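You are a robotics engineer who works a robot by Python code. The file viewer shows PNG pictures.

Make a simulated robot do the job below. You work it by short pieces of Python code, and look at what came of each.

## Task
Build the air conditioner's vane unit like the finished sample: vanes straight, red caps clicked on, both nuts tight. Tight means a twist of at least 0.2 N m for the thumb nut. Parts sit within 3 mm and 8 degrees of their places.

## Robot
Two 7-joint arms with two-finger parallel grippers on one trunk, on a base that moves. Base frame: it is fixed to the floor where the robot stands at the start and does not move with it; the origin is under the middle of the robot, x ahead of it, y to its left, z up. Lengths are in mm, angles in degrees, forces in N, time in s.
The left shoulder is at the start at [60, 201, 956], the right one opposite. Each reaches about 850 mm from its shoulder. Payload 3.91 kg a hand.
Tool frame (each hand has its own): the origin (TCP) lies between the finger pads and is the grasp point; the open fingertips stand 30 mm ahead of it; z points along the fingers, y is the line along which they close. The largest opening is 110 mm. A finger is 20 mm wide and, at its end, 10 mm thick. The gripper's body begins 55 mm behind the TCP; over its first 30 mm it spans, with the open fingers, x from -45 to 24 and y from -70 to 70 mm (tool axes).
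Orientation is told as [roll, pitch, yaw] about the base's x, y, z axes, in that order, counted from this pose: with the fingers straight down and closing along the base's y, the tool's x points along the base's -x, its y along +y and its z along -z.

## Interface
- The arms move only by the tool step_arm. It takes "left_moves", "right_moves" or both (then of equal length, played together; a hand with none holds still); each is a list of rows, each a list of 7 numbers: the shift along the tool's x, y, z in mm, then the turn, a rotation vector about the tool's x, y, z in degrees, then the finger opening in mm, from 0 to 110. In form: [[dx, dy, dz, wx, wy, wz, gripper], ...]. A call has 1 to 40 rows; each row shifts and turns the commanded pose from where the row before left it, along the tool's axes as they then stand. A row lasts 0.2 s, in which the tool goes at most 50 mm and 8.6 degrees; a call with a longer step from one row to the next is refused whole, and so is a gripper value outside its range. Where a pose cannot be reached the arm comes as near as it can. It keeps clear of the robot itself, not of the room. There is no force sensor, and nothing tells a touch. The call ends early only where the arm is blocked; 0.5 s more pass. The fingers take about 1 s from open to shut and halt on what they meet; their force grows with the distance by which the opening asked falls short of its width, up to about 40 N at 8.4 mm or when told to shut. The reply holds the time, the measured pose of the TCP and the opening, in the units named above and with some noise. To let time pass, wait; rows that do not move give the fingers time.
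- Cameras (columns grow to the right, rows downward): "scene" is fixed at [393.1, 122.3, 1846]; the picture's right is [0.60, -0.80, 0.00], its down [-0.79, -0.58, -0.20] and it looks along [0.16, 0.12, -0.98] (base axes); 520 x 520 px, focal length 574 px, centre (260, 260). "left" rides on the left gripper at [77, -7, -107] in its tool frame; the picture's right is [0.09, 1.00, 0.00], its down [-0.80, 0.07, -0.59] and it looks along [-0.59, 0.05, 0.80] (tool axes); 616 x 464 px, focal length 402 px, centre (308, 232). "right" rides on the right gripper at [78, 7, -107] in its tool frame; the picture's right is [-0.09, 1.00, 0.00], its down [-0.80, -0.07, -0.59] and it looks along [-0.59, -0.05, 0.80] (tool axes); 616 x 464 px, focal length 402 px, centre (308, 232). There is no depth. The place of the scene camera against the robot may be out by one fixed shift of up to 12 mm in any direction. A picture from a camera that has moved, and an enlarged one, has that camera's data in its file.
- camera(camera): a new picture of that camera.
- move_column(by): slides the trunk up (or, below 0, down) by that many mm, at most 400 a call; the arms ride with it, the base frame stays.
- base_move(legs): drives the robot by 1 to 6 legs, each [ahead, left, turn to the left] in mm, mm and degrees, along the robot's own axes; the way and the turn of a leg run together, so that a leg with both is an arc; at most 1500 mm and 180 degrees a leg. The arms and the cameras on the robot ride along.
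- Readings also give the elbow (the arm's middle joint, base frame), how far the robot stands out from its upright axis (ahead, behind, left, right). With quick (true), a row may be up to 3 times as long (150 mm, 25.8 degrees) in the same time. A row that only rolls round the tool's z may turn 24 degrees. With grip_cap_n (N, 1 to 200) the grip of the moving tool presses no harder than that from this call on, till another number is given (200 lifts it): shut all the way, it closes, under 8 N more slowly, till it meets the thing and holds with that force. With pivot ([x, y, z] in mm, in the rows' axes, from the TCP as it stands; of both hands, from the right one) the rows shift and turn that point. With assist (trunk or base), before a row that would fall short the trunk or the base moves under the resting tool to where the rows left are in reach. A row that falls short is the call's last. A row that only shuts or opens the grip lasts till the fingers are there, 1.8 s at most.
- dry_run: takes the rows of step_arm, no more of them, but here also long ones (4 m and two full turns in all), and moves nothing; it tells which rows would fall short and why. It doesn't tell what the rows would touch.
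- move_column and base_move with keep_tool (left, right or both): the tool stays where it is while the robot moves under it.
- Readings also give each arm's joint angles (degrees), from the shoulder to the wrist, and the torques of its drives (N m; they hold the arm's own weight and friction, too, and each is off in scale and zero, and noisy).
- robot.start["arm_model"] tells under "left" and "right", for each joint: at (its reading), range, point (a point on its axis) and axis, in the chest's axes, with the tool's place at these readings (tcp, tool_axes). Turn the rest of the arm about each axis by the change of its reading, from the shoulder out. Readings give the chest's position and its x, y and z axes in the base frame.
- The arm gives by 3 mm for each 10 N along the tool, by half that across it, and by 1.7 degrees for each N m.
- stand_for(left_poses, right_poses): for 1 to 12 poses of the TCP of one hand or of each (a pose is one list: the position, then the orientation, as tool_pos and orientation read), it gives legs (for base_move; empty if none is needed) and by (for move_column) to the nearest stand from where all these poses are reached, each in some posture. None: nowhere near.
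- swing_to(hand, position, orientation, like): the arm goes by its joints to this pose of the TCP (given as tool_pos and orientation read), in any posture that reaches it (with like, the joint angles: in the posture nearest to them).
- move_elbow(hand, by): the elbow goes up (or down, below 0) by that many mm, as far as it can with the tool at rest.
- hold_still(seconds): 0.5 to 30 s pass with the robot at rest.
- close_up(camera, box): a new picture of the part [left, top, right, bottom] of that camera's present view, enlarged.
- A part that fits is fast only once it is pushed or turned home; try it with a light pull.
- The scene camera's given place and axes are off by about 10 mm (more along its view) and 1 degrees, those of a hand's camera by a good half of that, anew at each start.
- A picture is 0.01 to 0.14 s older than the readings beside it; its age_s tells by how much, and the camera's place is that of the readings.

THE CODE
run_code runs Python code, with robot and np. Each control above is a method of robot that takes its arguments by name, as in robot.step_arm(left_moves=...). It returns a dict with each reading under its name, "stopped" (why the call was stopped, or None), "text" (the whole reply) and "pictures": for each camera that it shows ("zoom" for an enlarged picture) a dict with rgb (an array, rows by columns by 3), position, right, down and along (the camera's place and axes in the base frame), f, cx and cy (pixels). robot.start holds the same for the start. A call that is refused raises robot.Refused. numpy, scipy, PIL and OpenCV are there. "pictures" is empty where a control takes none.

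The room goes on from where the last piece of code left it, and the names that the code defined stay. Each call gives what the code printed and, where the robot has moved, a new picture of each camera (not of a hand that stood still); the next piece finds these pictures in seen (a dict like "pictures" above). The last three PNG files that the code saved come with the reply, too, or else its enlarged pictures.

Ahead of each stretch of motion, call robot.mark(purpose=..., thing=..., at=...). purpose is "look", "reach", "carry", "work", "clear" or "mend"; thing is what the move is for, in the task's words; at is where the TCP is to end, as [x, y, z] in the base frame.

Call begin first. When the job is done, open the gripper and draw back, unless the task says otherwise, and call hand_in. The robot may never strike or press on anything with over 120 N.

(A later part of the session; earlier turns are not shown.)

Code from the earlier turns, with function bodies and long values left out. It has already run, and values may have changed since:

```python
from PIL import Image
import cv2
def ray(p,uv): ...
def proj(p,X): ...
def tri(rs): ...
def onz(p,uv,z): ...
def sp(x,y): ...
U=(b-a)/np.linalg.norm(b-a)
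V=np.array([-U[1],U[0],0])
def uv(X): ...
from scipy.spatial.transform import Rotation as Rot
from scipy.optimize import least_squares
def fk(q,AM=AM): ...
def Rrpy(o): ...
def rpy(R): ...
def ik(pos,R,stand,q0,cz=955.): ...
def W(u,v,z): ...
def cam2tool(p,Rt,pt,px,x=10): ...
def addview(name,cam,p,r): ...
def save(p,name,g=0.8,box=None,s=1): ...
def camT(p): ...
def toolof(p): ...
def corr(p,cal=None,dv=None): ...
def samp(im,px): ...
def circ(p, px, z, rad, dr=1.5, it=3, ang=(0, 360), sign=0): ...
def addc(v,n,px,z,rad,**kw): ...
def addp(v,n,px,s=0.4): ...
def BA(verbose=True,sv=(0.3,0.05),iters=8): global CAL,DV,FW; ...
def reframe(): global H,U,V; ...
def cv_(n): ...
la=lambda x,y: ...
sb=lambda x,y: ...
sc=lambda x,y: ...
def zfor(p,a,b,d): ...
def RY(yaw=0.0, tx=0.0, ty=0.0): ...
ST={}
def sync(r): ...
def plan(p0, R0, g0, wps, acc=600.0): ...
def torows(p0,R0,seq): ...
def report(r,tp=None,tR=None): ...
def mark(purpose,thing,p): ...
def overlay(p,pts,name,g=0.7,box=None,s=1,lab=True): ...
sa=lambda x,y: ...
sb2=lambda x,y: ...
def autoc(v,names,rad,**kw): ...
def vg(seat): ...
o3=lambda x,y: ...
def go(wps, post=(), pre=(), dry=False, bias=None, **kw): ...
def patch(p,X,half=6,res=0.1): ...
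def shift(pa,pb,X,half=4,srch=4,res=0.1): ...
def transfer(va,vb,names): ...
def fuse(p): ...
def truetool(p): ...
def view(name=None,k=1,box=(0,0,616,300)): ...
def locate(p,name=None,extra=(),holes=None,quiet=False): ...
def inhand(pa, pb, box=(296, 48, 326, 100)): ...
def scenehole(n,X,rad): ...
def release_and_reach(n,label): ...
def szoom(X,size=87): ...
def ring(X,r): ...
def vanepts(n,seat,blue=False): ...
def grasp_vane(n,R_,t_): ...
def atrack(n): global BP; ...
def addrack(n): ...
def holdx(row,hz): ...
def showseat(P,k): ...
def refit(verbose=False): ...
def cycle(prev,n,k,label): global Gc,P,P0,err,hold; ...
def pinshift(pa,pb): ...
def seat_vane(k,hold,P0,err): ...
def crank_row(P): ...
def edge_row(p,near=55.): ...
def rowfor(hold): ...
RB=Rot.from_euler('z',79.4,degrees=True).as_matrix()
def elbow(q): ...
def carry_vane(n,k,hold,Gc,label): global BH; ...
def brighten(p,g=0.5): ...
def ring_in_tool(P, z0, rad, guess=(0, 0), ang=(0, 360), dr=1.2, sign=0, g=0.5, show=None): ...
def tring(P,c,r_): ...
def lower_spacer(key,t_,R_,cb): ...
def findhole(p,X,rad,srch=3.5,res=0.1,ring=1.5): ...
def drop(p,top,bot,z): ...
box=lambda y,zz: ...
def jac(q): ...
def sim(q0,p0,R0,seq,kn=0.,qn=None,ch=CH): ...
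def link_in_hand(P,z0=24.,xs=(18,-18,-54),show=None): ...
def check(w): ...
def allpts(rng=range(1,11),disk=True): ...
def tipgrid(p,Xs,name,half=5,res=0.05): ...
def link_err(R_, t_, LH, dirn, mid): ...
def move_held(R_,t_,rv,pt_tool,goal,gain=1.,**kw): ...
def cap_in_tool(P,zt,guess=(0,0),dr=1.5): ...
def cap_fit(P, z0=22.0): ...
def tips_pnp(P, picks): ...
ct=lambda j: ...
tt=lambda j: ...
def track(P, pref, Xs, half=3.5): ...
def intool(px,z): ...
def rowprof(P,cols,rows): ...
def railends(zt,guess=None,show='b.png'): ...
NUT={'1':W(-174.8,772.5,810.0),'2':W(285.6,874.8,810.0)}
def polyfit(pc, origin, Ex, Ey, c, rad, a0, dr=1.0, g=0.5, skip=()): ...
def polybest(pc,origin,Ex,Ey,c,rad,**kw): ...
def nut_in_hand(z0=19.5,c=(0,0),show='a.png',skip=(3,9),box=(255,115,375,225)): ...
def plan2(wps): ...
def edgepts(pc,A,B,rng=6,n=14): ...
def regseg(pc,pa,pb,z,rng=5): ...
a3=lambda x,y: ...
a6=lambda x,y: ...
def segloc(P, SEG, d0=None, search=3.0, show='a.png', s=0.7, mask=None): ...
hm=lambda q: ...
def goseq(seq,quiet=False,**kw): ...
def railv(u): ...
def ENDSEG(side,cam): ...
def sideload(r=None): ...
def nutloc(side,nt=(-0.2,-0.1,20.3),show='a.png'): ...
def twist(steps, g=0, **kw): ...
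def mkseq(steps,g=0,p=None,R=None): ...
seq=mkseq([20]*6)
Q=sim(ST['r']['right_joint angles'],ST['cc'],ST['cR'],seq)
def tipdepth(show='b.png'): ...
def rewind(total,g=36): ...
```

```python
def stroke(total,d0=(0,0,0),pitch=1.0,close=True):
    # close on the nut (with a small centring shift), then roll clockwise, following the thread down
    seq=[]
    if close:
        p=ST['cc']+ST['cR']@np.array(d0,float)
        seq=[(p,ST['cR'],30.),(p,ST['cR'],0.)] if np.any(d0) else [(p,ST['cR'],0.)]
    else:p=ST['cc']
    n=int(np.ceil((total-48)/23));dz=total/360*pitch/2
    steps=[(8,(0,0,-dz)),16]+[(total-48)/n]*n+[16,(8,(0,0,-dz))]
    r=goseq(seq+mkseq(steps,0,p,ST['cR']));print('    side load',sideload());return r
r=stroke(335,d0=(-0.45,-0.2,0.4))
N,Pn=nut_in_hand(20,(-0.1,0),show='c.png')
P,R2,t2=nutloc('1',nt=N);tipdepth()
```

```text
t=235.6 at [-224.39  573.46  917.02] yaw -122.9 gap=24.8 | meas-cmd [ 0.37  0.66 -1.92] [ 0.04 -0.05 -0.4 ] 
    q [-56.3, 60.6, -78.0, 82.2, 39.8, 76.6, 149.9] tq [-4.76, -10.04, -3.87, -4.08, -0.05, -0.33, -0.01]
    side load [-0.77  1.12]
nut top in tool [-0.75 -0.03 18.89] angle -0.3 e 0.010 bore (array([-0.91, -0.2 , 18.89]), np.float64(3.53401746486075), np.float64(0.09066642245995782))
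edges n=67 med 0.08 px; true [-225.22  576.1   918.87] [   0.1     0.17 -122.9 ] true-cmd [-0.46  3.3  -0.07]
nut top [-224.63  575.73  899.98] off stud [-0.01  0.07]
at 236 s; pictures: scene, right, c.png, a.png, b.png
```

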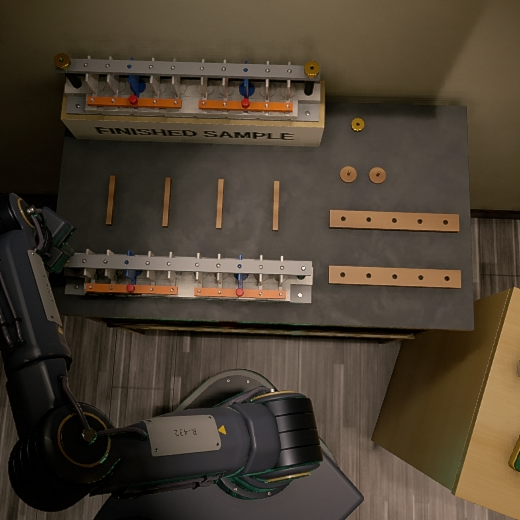

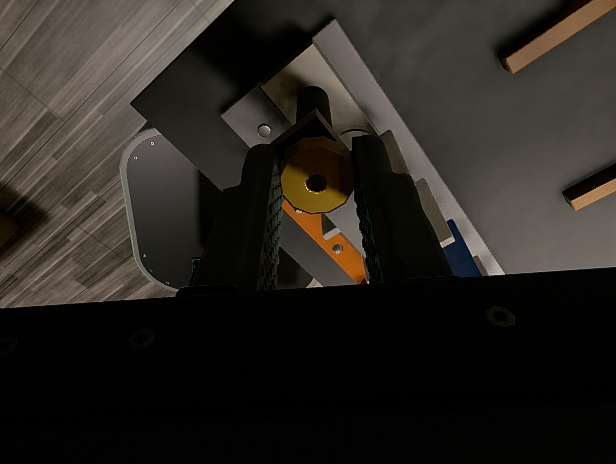

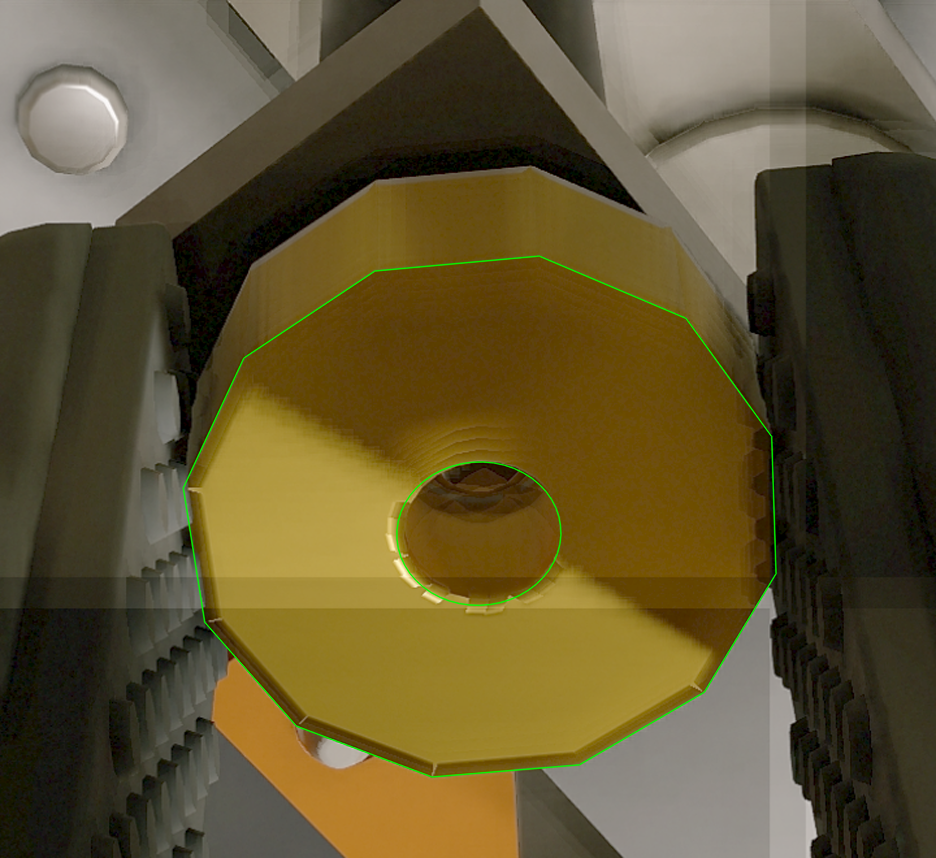

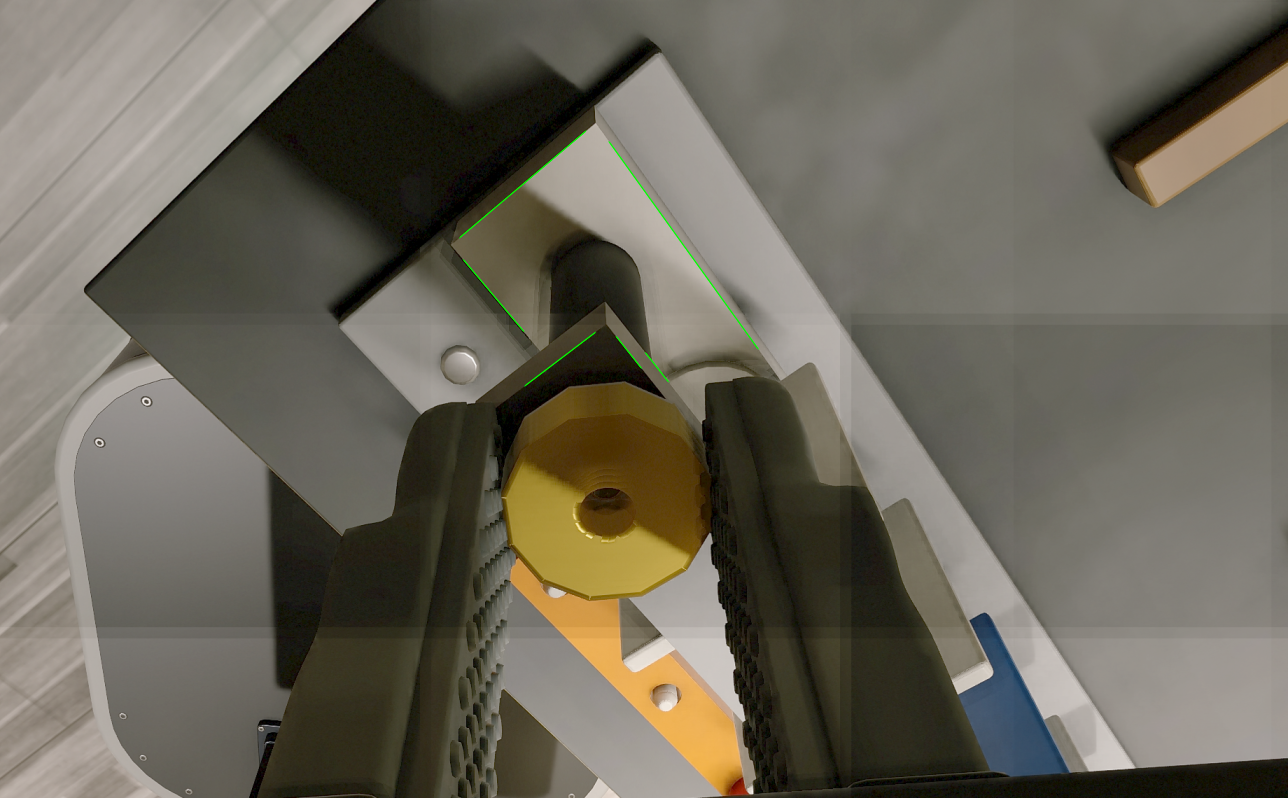

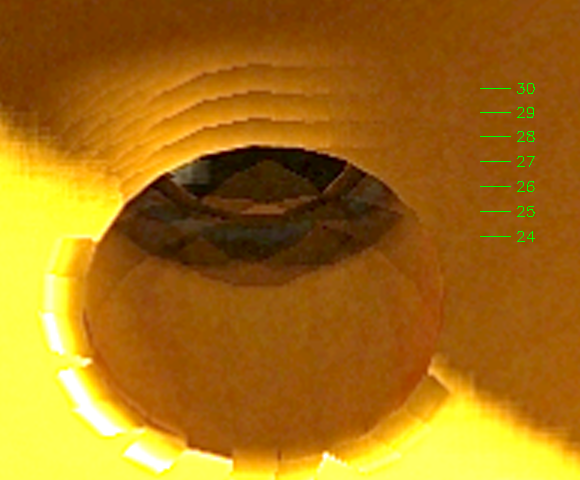

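```python
Pb=view(k=6,box=(290,155,342,200));pcb=corr(Pb);Rt,tt_=toolof(Pb)
def depth_from(N,px):
    f=lambda d:(proj(pcb,tt_+Rt@np.array([N[0]-2.0,N[1],N[2]+d]))[1]-proj(pcb,tt_+Rt@np.array([N[0]+3.38,N[1],N[2]]))[1])*3-px
    return least_squares(lambda d:f(d[0]),[8.]).x[0]
for a,N_,px in ((0,(-0.12,-0.06,20.27),37),(225,(-0.15,0,20.3),48),(345,(-0.15,0,20.3),53),(345,(-0.63,-0.35,20.28),53),(680,(-0.75,0,18.89),67)):print(a,round(depth_from(N_,px),2))
# the sample's right nut and rail end
z=szoom(W(195,880,985),size=87);save(z,'a.png',0.6,s=2);zS=z
z2=szoom(NUT['2'],size=87);save(z2,'b.png',0.6,box=(180,180,340,340),s=5)
```

```text
0 8.5
225 8.05
345 7.84
345 7.77
680 7.12
at 236 s; pictures: a.png, b.png
```

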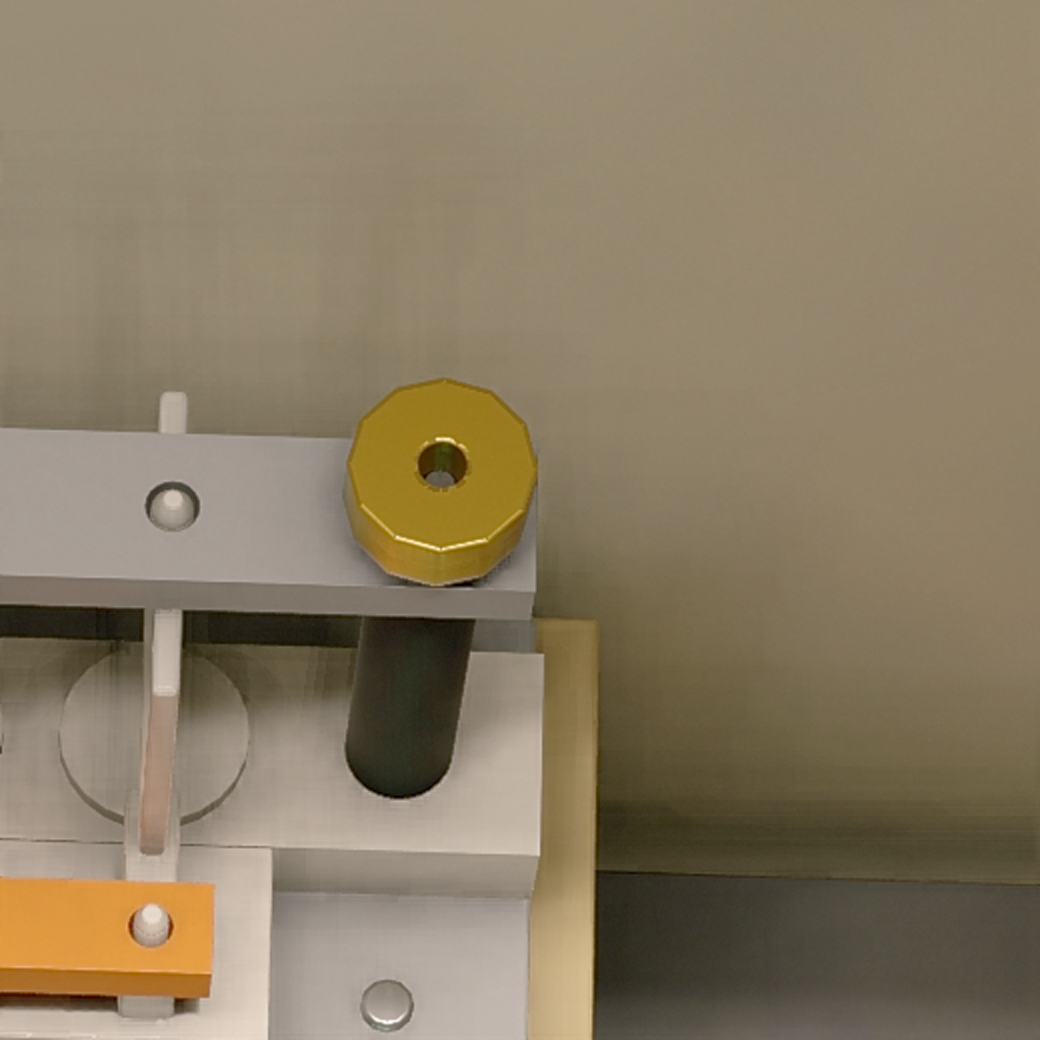

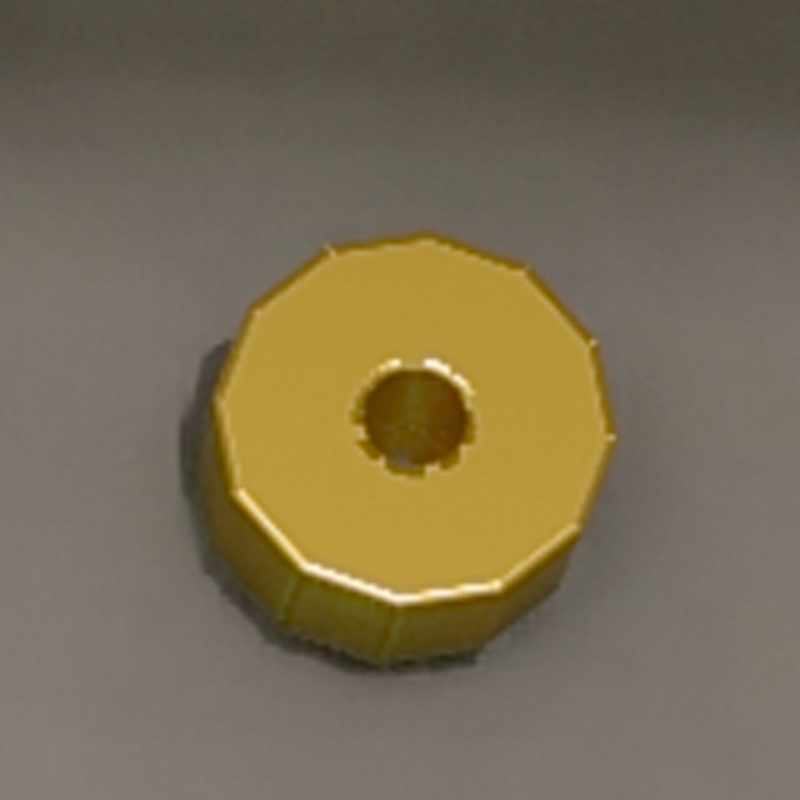

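```python
for zt in (984,986,988):
    X=onz(zS,(443/2,465/2),zt);t,e,pl=polybest(zS,W(0,0,zt),U,V,uv(X)[:2],12.3,dr=0.7);print(zt,t,e)
zt=986;X=onz(zS,(443/2,465/2),zt);t,e,pl=polybest(zS,W(0,0,zt),U,V,uv(X)[:2],12.3,dr=0.7);C=W(t[0],t[1],zt)
b=(200,210,245,255)
overlay(zS,{},'_a.png',0.6,box=b,s=14);overlay(zS,{'b':ring(C,3.38),'5':ring(C-[0,0,5],2.0)[3:18],'6':ring(C-[0,0,6],2.0)[3:18],'7':ring(C-[0,0,7],2.0)[3:18]},'_b.png',0.6,box=b,s=14)
Image.fromarray(np.hstack([np.array(Image.open(f)) for f in ('_a.png','_b.png')])).save('c.png')
# height of the sample's nut over its rail, from the neighbouring rail hole
for zr in (zt-12,zt-13,zt-14):
    q,r_,e,Xh=circ(zS,(173/2,506/2),zr,3.75,dr=0.6,sign=1);print(zt-zr,uv(Xh-C),r_)
```

```text
984 [183.41 889.63  12.51  14.96] 0.03032559980977556
986 [183.27 888.48  12.48  14.95] 0.030172939558538836
988 [183.13 887.33  12.45  14.95] 0.030340742279321375
12 [-36.04  -0.68 -12.  ] 3.7619126694711382
13 [-36.01  -0.12 -13.  ] 3.7681069337343867
14 [-35.99   0.45 -14.  ] 3.7717213882558314
at 236 s; pictures: _a.png, _b.png, c.png
```

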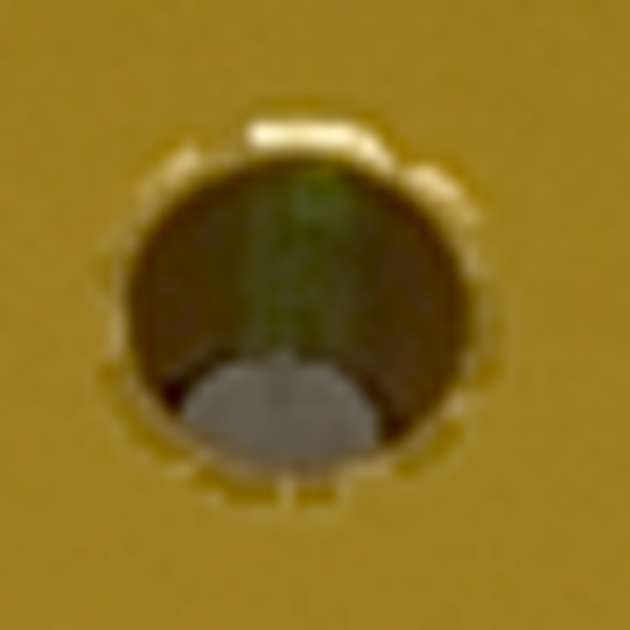

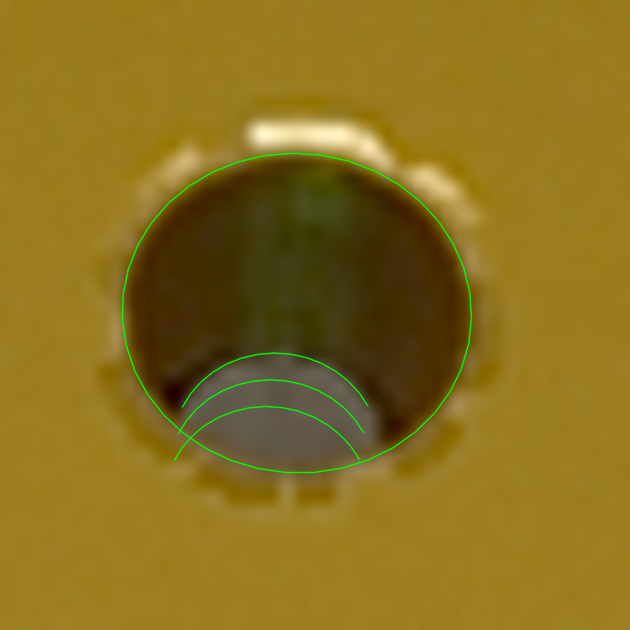

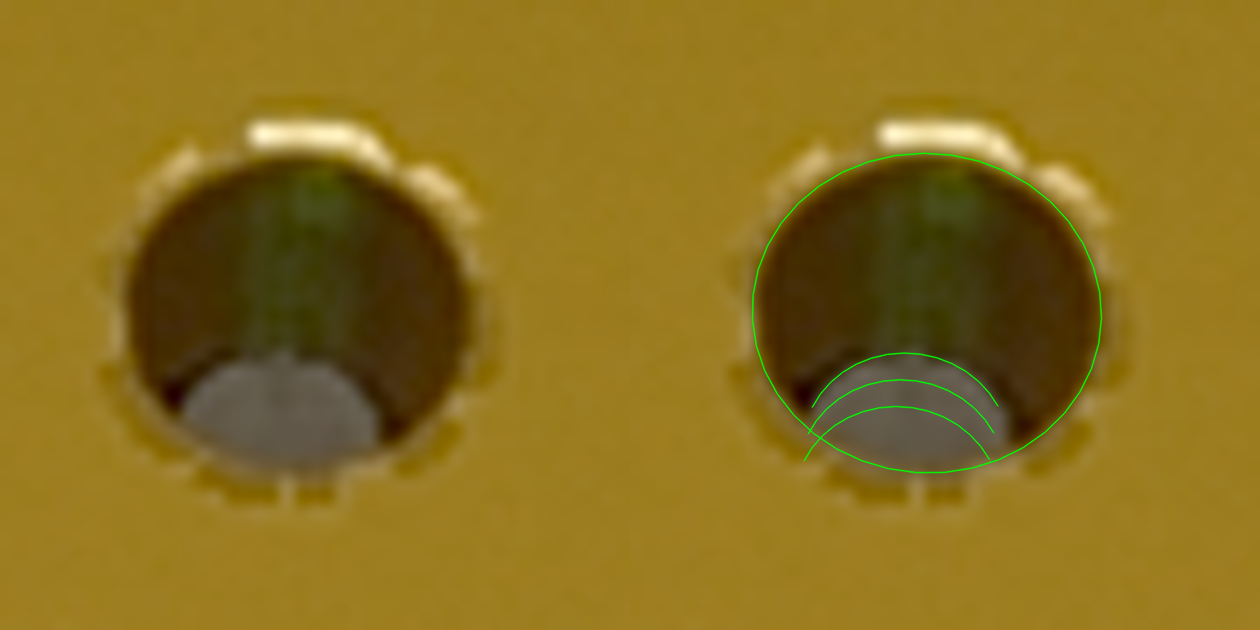

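```python
r=rewind(330)
N,Pn=nut_in_hand(19.3,(-0.3,0),show='c.png')
def stroke(total,d0=(0,0,0),pitch=0.72,close=True,**kw):
    seq=[];p=ST['cc']
    if close:
        p=ST['cc']+ST['cR']@np.array(d0,float)
        seq=[(p,ST['cR'],31.),(p,ST['cR'],0.)] if np.any(d0) else [(p,ST['cR'],0.)]
    n=int(np.ceil((total-48)/23));dz=total/360*pitch/2
    steps=[(8,(0,0,-dz)),16]+[(total-48)/n]*n+[16,(8,(0,0,-dz))]
    r=goseq(seq+mkseq(steps,0,p,ST['cR']),**kw);print('    side load',sideload());return r
assert abs(N[0])<1.5 and abs(N[1])<1.5
r=stroke(330,grip_cap_n=16)
N,Pn=nut_in_hand(N[2],N[:2],show='c.png');tipdepth()
```

```text
t=240.1 at [-224.14  573.76  918.63] yaw -152.7 gap=35.6 | meas-cmd [ 0.62  0.95 -0.31] [ 0.1   0.09 -0.16] 
    q [-18.3, 35.2, -2.7, 82.4, -19.0, 68.9, -138.9] tq [-4.95, -10.12, 1.78, -4.33, -0.08, -0.1, 0.07]
nut top in tool [-0.84 -1.22 19.57] angle 0.0 e 0.011 bore (array([-0.85, -1.21, 19.57]), np.float64(3.376825743575963), np.float64(0.007602685769525053))
t=244.9 at [-225.11  574.5   918.66] yaw -123.0 gap=23.4 | meas-cmd [-0.35  1.7   0.38] [ 0.04  0.2  -0.47] 
    q [-56.3, 60.3, -77.7, 82.5, 39.8, 76.2, 149.8] tq [-4.28, -10.07, -4.93, -3.3, -0.44, 0.13, 0.03]
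    side load [1.69 0.13]
nut top in tool [-1.25 -0.07 19.58] angle 5.8 e 0.020 bore (array([-1.43, -0.2 , 19.58]), np.float64(3.5468222718063402), np.float64(0.08287855850099612))
at 245 s; pictures: scene, c.png, b.png
```

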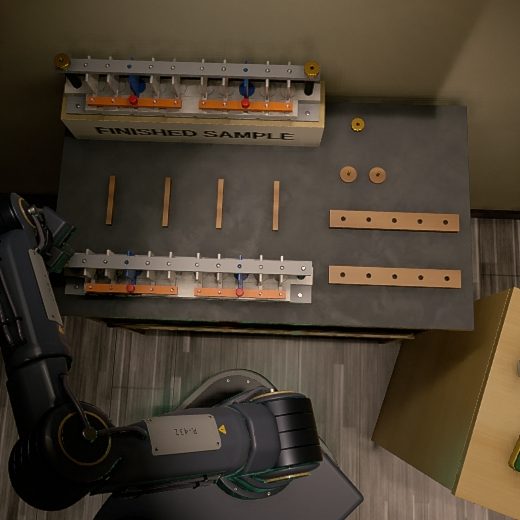

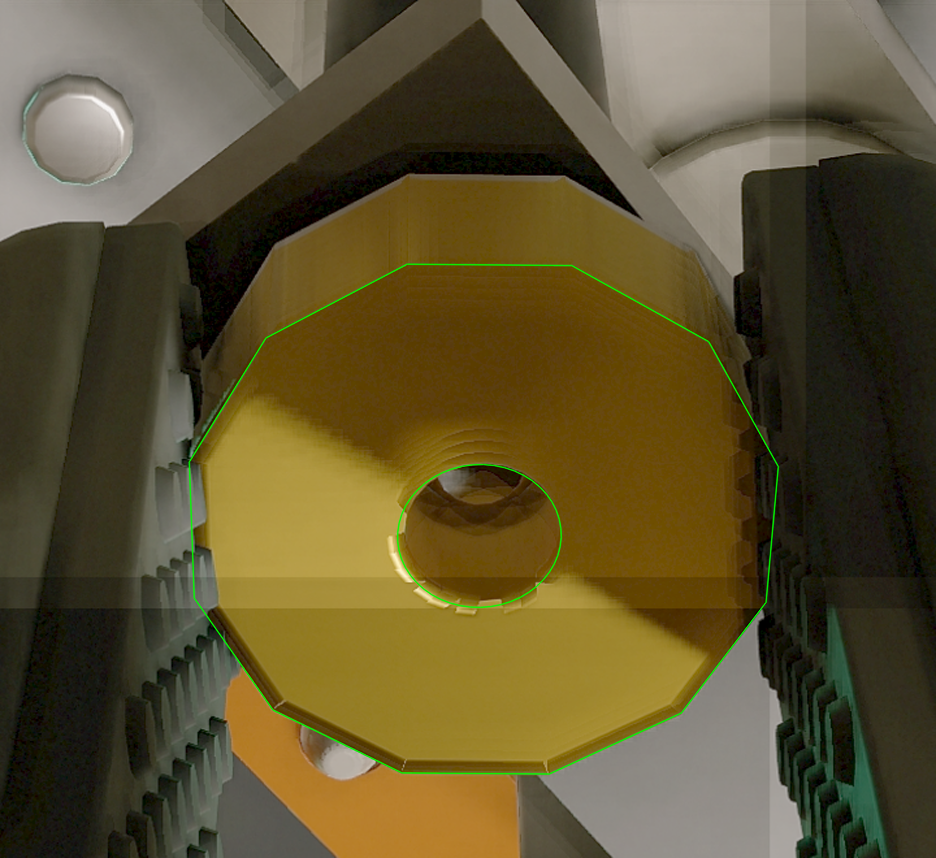

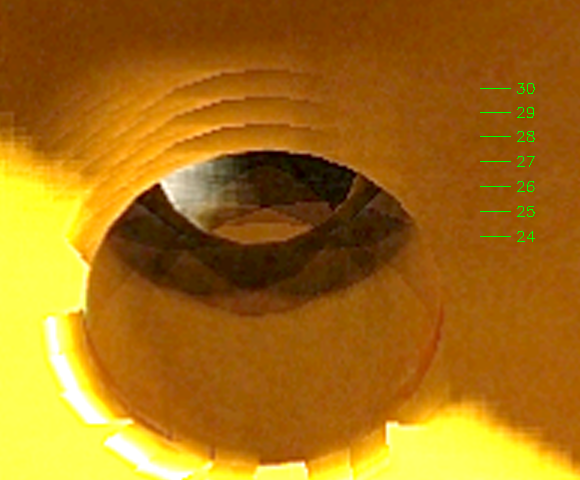

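```python
print(depth_from(N,91),[l for l in ST['r']['text'].split('\n') if 'allow' in l])
def rewind(total,g=36,d=(0,0,0)):
    n=int(np.ceil((total-44)/23.5));steps=[-6,-16]+[-(total-44)/n]*n+[-16,(-6,d)]
    return goseq([(ST['cc'],ST['cR'],g)]+mkseq(steps,g))
dd=uv(RY(207)@np.array([-0.6,-0.6,0]));print(dd)
r=rewind(354,d=(dd[0],dd[1],-0.2))
N,Pn=nut_in_hand(19.6,(-0.3,0),show='c.png')
assert abs(N[0])<1.5 and abs(N[1])<1.5
t7=lambda:ST['r']['right_joint torques'][6]
r=stroke(110,pitch=1.0);tot=110
while t7()<0.17 and tot<345:
    r=twist([(8,(0,0,-0.13)),16,16,8]);tot+=48
print('turned',tot,'t7',t7())
N,Pn=nut_in_hand(N[2],N[:2],show='c.png');tipdepth()
```

```text
6.128131869576857 ["right joints allow a turn about the tool's z of: [30.0, -360.0]"]
[-0.26 -0.81  0.  ]
t=250.2 at [-224.2   573.23  917.87] yaw -129.0 gap=35.3 | meas-cmd [ 0.82  1.23 -0.22] [-0.22 -0.06 -0.53] 
    q [-14.6, 35.4, 3.0, 82.4, -22.2, 69.9, -160.1] tq [-4.13, -10.19, 2.12, -4.12, -0.15, -0.1, -0.01]
nut top in tool [ 0.21  0.92 20.12] angle 0.3 e 0.011 bore (array([-0.01,  0.81, 20.12]), np.float64(3.560845544023125), np.float64(0.06261742776373014))
t=253.2 at [-225.55  573.96  917.43] yaw 121.1 gap=24.1 | meas-cmd [-0.52  1.97 -0.35] [ 0.16  0.35 -0.41] 
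    q [-30.2, 36.8, -20.9, 82.5, -7.9, 66.8, -60.6] tq [-4.41, -8.86, 0.56, -2.99, -0.02, 1.12, 0.1]
    side load [ 4.14 -2.71]
t=254.5 at [-224.98  573.58  917.94] yaw 72.7 gap=23.7 | meas-cmd [0.05 1.59 0.29] [ 0.11  0.23 -0.83] 
    q [-37.2, 39.0, -32.6, 82.4, 0.1, 66.6, -18.0] tq [-5.56, -8.97, 0.87, -4.01, 0.29, 1.04, 0.07]
    side load [ 2.7  -4.12]
t=255.7 at [-225.15  575.34  917.81] yaw 24.8 gap=23.7 | meas-cmd [-0.12  3.35  0.29] [ 0.19  0.13 -0.7 ] 
    q [-43.1, 42.0, -43.0, 82.4, 7.9, 67.1, 24.2] tq [-5.95, -8.92, -0.3, -3.74, 0.26, 0.96, 0.06]
    side load [ 2.12 -4.03]
t=256.9 at [-225.42  574.2   918.7 ] yaw -23.3 gap=23.7 | meas-cmd [-0.39  2.2   1.31] [ 0.31 -0.04 -0.79] 
    q [-49.2, 46.9, -55.1, 82.4, 17.9, 68.5, 65.1] tq [-5.71, -8.26, -0.84, -3.34, 0.25, 0.86, 0.03]
    side load [ 1.37 -3.89]
t=258.0 at [-224.2   573.77  917.33] yaw -71.1 gap=23.7 | meas-cmd [0.82 1.77 0.07] [ 0.09 -0.   -0.56] 
    q [-53.6, 53.0, -66.5, 82.5, 28.6, 71.4, 105.5] tq [-6.37, -9.42, -2.27, -3.57, 0.2, 0.85, 0.07]
    side load [ 1.04 -3.86]
t=259.1 at [-224.48  574.07  916.69] yaw -119.2 gap=23.7 | meas-cmd [ 0.54  2.07 -0.44] [ 0.21  0.04 -0.68] 
    q [-56.4, 60.0, -77.1, 82.7, 39.1, 75.6, 146.6] tq [-6.89, -9.83, -3.34, -3.6, 0.24, 0.9, 0.06]
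    side load [ 0.52 -4.22]
turned 350 t7 0.06
nut top in tool [-1.93  0.31 22.32] angle 27.6 e 0.120 bore (array([-2.5 , -0.15, 22.32]), np.float64(3.6496136344476238), np.float64(0.04950822771742258))
at 259 s; pictures: scene, right, c.png, b.png
```

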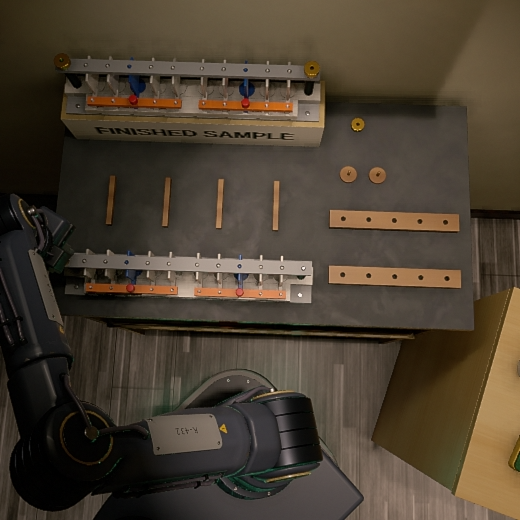

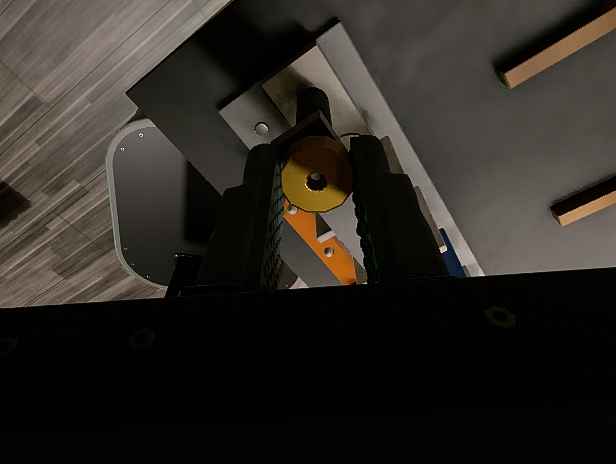

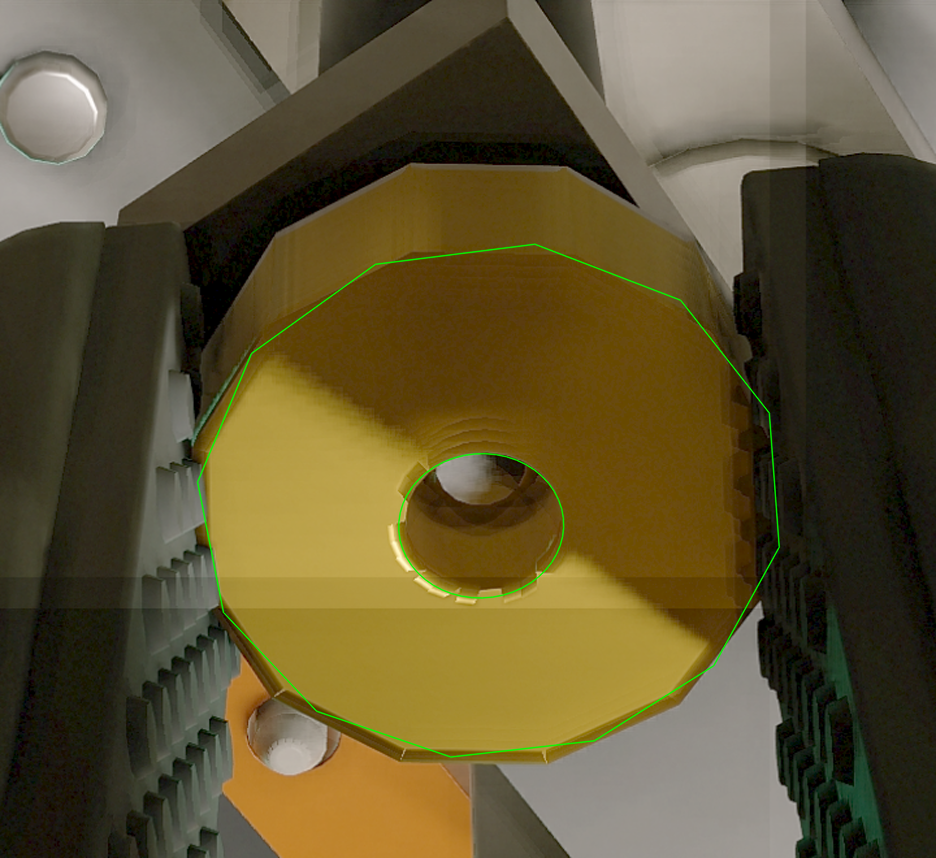

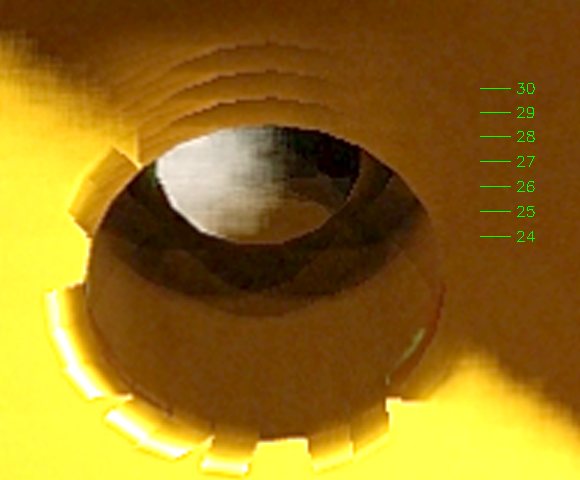

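```python
def polybest(pc,origin,Ex,Ey,c,rad,**kw):
    return min((polyfit(pc,origin,Ex,Ey,np.array(c)+[dx,0],rad,a0,**kw) for a0 in (0,6,12,18,24) for dx in (-0.8,0,0.8)),key=lambda x:x[1]+0.1*abs(x[0][2]-rad))
N,Pn=nut_in_hand(19.7,(-0.7,0),show='c.png')
print(depth_from(N,118))
P,R2,t2=nutloc('1',nt=N)
```

```text
nut top in tool [-0.95 -0.   20.01] angle 6.5 e 0.017 bore (array([-1.19, -0.11, 20.01]), np.float64(3.592510701580942), np.float64(0.08209394313634011))
5.110128882742104
edges n=58 med 0.09 px; true [-225.1   575.91  917.51] [   0.16    0.43 -119.17] true-cmd [-0.08  3.92  0.39]
nut top [-224.38  575.57  897.5 ] off stud [ 0.24 -0.09]
at 259 s; pictures: c.png, a.png
```

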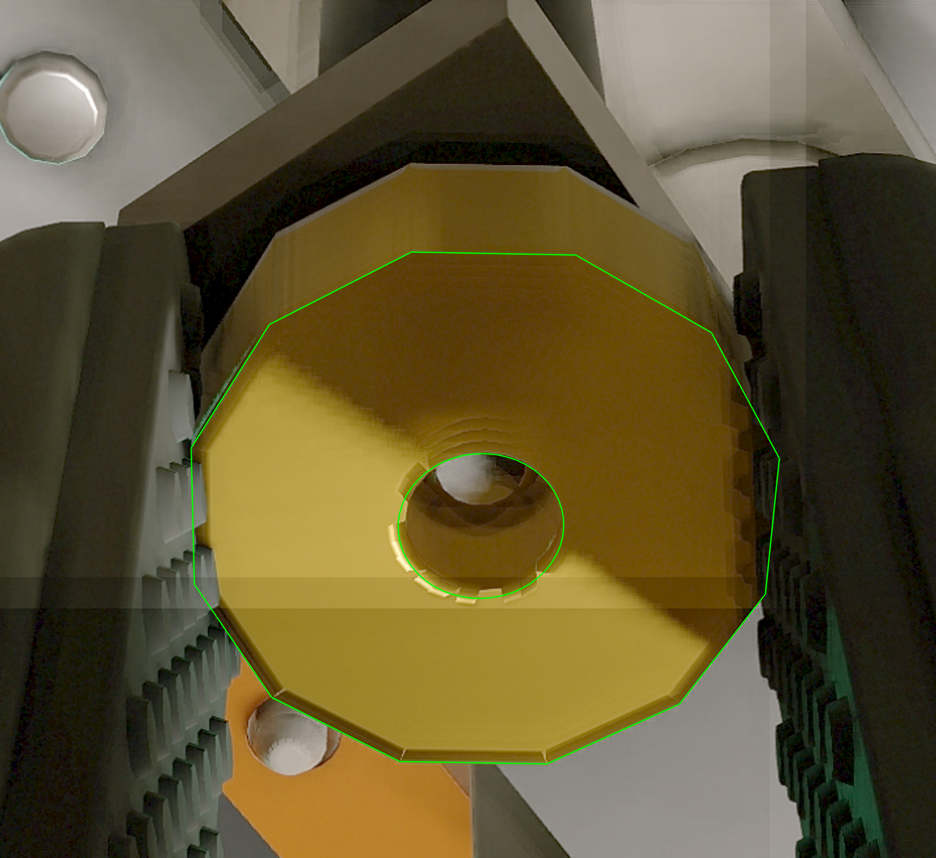

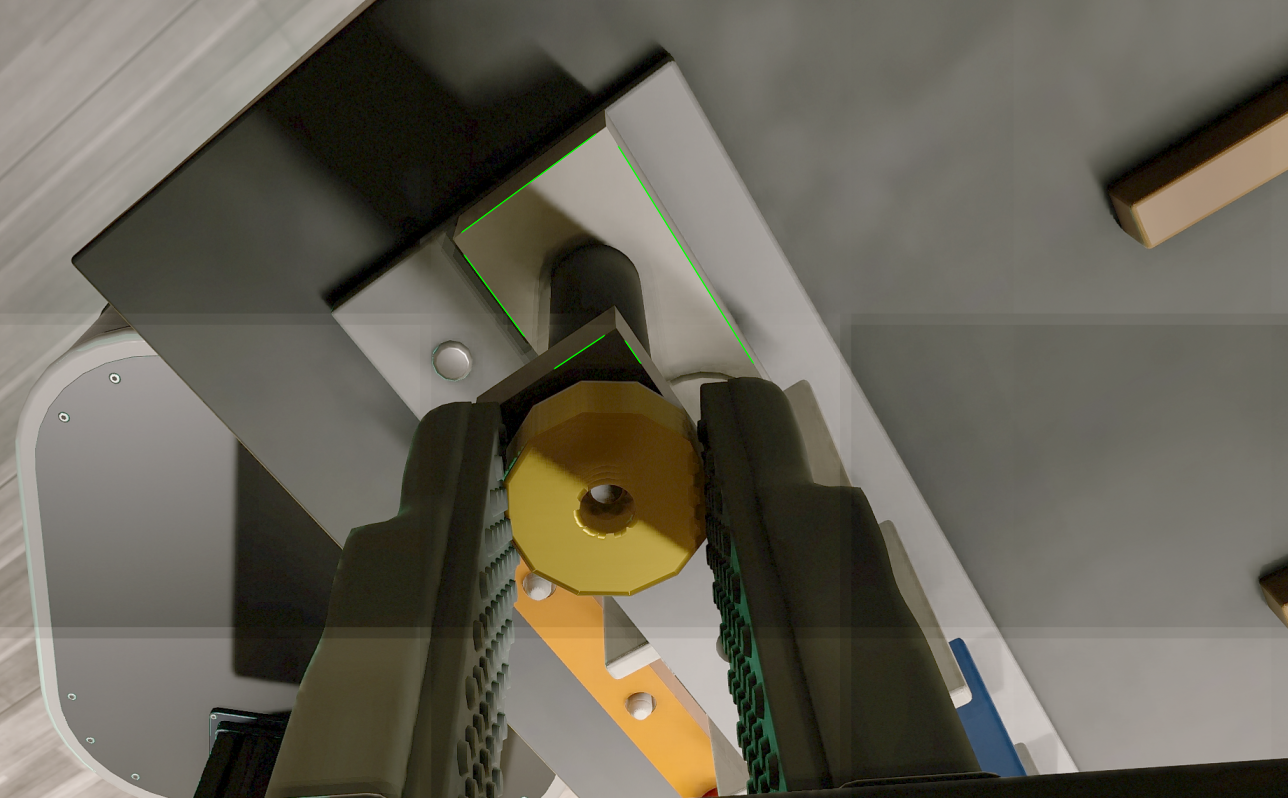

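```python
r=rewind(173.5,d=(0,0.6,0.1))
N,Pn=nut_in_hand(19.9,(-0.3,0),show='c.png')
assert abs(N[0])<1.6 and abs(N[1])<1.6
r=goseq([(ST['cc'],ST['cR'],0.)]+mkseq([8,14,8]));tot=30
while t7()<0.16 and tot<175:
    r=twist([(8,(0,0,-0.08)),14,8]);tot+=30
print('turned',tot,'t7',t7())
N,Pn=nut_in_hand(N[2],N[:2],show='c.png');tipdepth()
```

```text
t=261.9 at [-224.47  573.71  918.05] yaw 55.0 gap=35.5 | meas-cmd [0.56 1.11 0.82] [-0.09 -0.07 -0.03] 
    q [-39.5, 40.2, -36.6, 82.2, 3.2, 67.1, -2.4] tq [-4.58, -9.21, -0.2, -4.67, -0.04, 0.12, 0.08]
nut top in tool [-2.13 -0.63 20.85] angle 0.6 e 0.043 bore (array([-1.98, -0.62, 20.85]), np.float64(3.4064036694250466), np.float64(0.02424429908175707))
Traceback (most recent call last):
  File "code123", line 4, in <module>
    assert abs(N[0])<1.6 and abs(N[1])<1.6
           ^^^^^^^^^^^^^^^^^^^^^^^^^^^^^^^
AssertionError
at 262 s; pictures: scene, right, c.png
```

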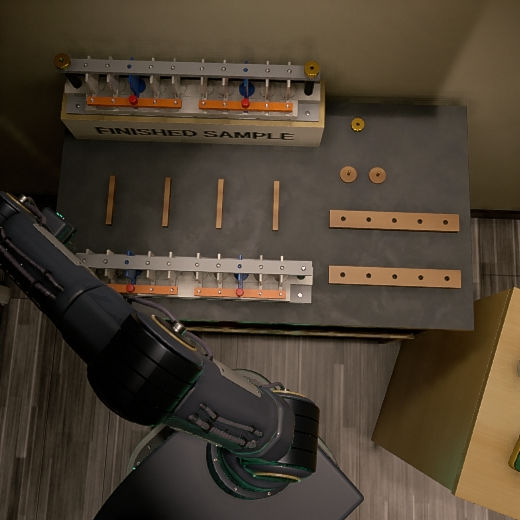

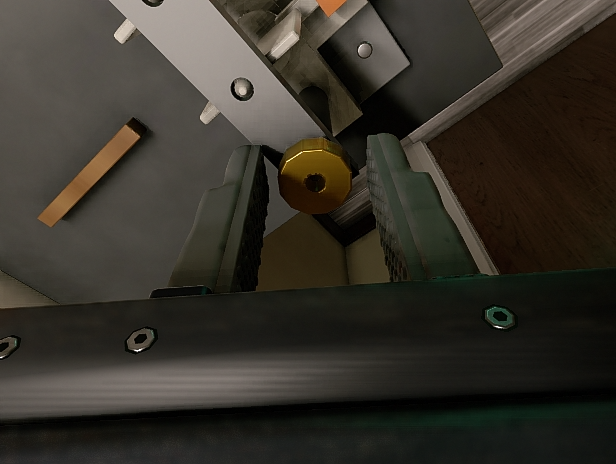

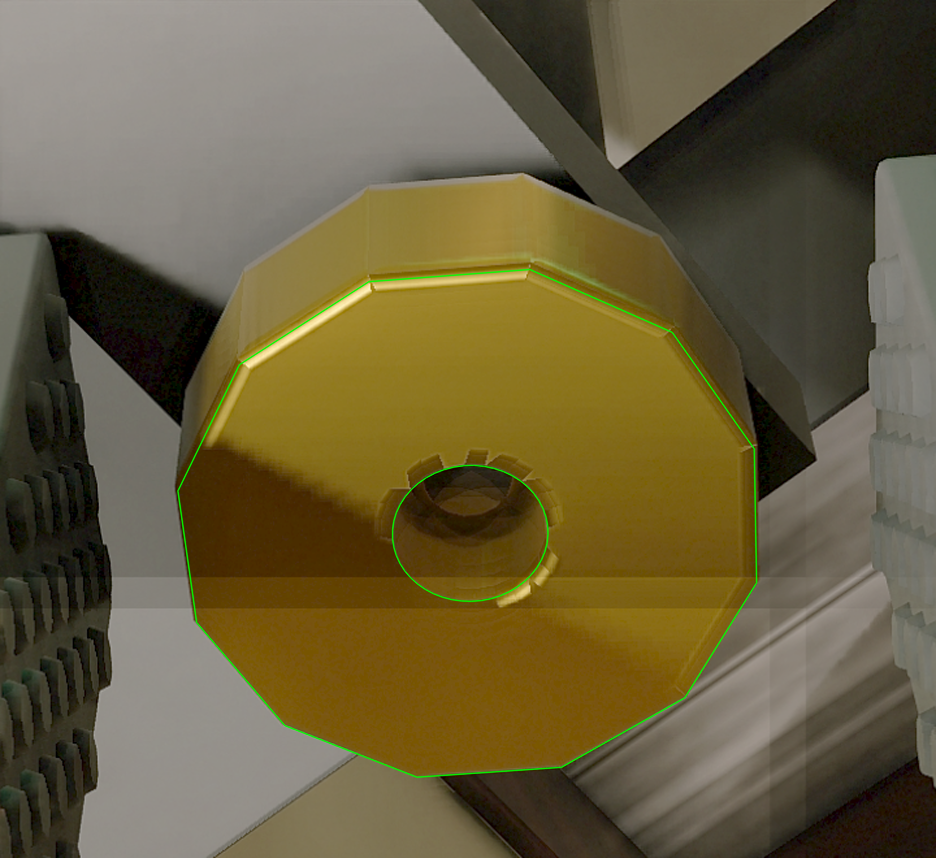

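```python
p=ST['cc']+ST['cR']@np.array([-1.0,-0.4,0])
r=goseq([(p,ST['cR'],31.),(p,ST['cR'],0.)]+mkseq([8,14,8],0,p,ST['cR']));tot=30;print(sideload())
while t7()<0.16 and tot<175:
    r=twist([(8,(0,0,-0.08)),14,8]);tot+=30
print('turned',tot,'t7',t7())
N,Pn=nut_in_hand(20,(-0.6,0),show='c.png');tipdepth()
```

```text
t=264.2 at [-224.79  575.22  917.24] yaw 24.7 gap=24.1 | meas-cmd [0.82 1.72 0.02] [-0.21  0.03 -0.32] 
    q [-43.0, 42.3, -43.2, 82.0, 8.3, 67.4, 24.1] tq [-5.58, -8.78, -0.39, -4.19, 0.2, 0.49, 0.07]
[ 0.76 -2.48]
t=265.1 at [-224.52  576.27  916.64] yaw -5.4 gap=24.1 | meas-cmd [ 1.09  2.77 -0.51] [ 0.02 -0.06 -0.41] 
    q [-47.1, 45.5, -51.3, 82.0, 15.0, 68.3, 49.3] tq [-5.85, -8.05, -0.42, -4.35, 0.44, -0.03, 0.08]
    side load [-1.81 -1.68]
t=266.0 at [-224.83  575.34  917.54] yaw -35.2 gap=25.0 | meas-cmd [0.79 1.84 0.47] [-0.14 -0.32 -0.2 ] 
    q [-49.9, 48.7, -57.8, 81.8, 20.7, 69.9, 75.2] tq [-4.08, -8.47, -1.73, -4.83, 0.33, -0.64, 0.24]
    side load [-3.21  0.82]
turned 90 t7 0.24
nut top in tool [-22.32  -1.38  51.04] angle -3.9 e 0.081 bore (array([-22.3 ,  -1.03,  51.04]), np.float64(3.471443178327849), np.float64(0.22984505997849247))
at 266 s; pictures: scene, right, c.png, b.png
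```

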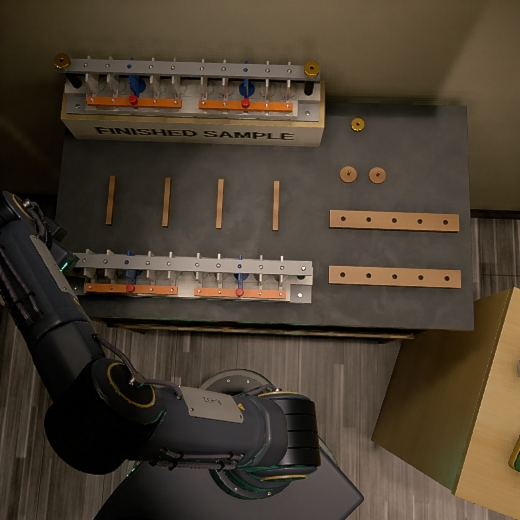

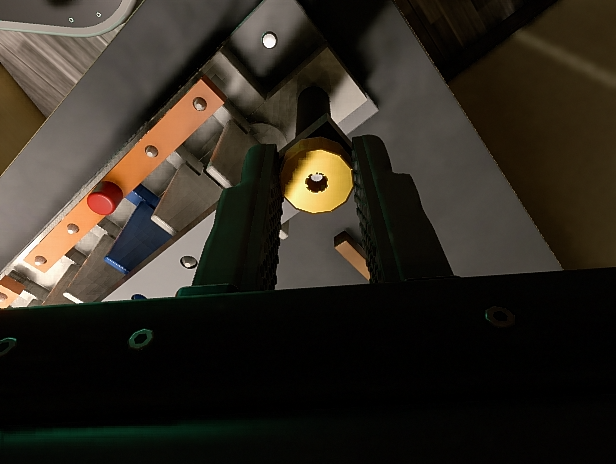

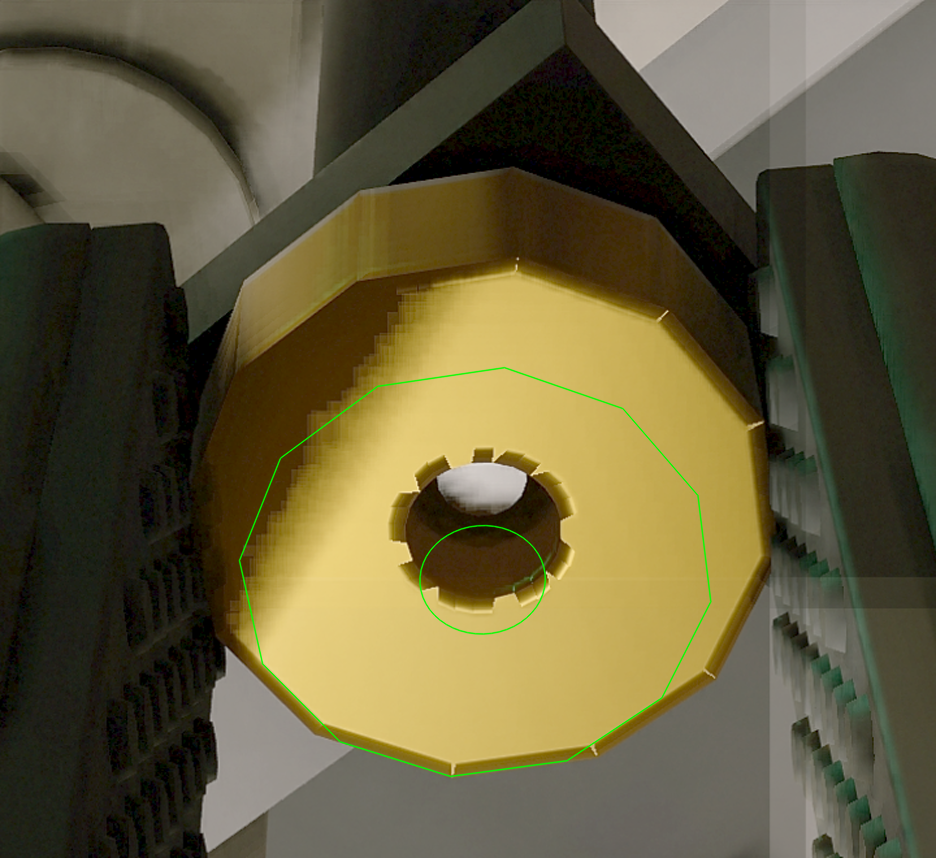

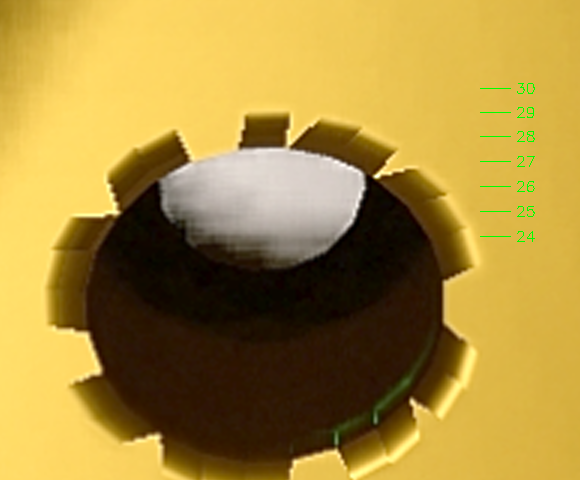

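```python
def nutang(N0=(-1.0,0,19.8),show='c.png'):
    P=view(k=6,box=(255,115,375,225));R_,t_=toolof(P);pc=corr(P)
    t,e,pl=polybest(pc,t_+N0[2]*R_[:,2],R_[:,0],R_[:,1],N0[:2],12.5,dr=0.8)
    overlay(pc,{'p':pl},show,0.5,s=1.3);a=(t[3]+15)%30-15;print('    nut at',t[:3].round(2),'angle in tool %.1f (e %.3f)'%(a,e));return a
nutang()
r=twist([2,3],grip_cap_n=32);nutang();k=0
while t7()<0.42 and k<3:
    r=twist([3,2]);nutang();k+=1
```

```text
nut at [-1.17 -0.39 12.18] angle in tool -3.7 (e 0.080)
t=266.9 at [-225.76  574.01  916.69] yaw -39.9 gap=24.5 | meas-cmd [-0.14  0.51 -0.37] [0.15 0.05 0.06] 
    q [-50.6, 49.0, -58.9, 82.3, 21.6, 69.5, 79.3] tq [-3.9, -8.72, -2.55, -3.94, -0.14, -0.35, 0.29]
    side load [-0.72  1.25]
    nut at [-1.49 -0.07 11.87] angle in tool -6.3 (e 0.012)
t=267.6 at [-225.31  574.87  916.3 ] yaw -44.6 gap=24.5 | meas-cmd [ 0.31  1.37 -0.77] [ 0.02 -0.08  0.37] 
    q [-51.0, 49.5, -59.9, 82.2, 22.5, 69.8, 83.3] tq [-4.37, -9.14, -2.89, -4.51, 0.07, -0.34, 0.39]
    side load [-1.44  0.62]
    nut at [-1.5  -0.06 11.86] angle in tool -6.3 (e 0.012)
t=268.3 at [-224.5   576.07  916.78] yaw -49.5 gap=24.6 | meas-cmd [ 1.11  2.58 -0.29] [-0.06 -0.2   0.54] 
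    q [-51.2, 50.1, -60.9, 82.1, 23.5, 70.3, 87.4] tq [-4.7, -9.24, -2.86, -4.83, 0.09, -0.23, 0.34]
    side load [-1.21  0.21]
    nut at [-0.77 -0.09 11.86] angle in tool -9.8 (e 0.012)
t=268.9 at [-223.63  575.8   916.66] yaw -54.7 gap=24.7 | meas-cmd [ 1.99  2.3  -0.4 ] [-0.14 -0.38  0.29] 
    q [-51.5, 50.7, -62.0, 82.0, 24.5, 70.8, 91.9] tq [-4.87, -9.34, -3.0, -4.93, 0.12, -0.32, 0.29]
    side load [-1.55  0.46]
    nut at [-0.14 -0.09 11.86] angle in tool -14.6 (e 0.011)
at 269 s; pictures: scene, right, c.png
```

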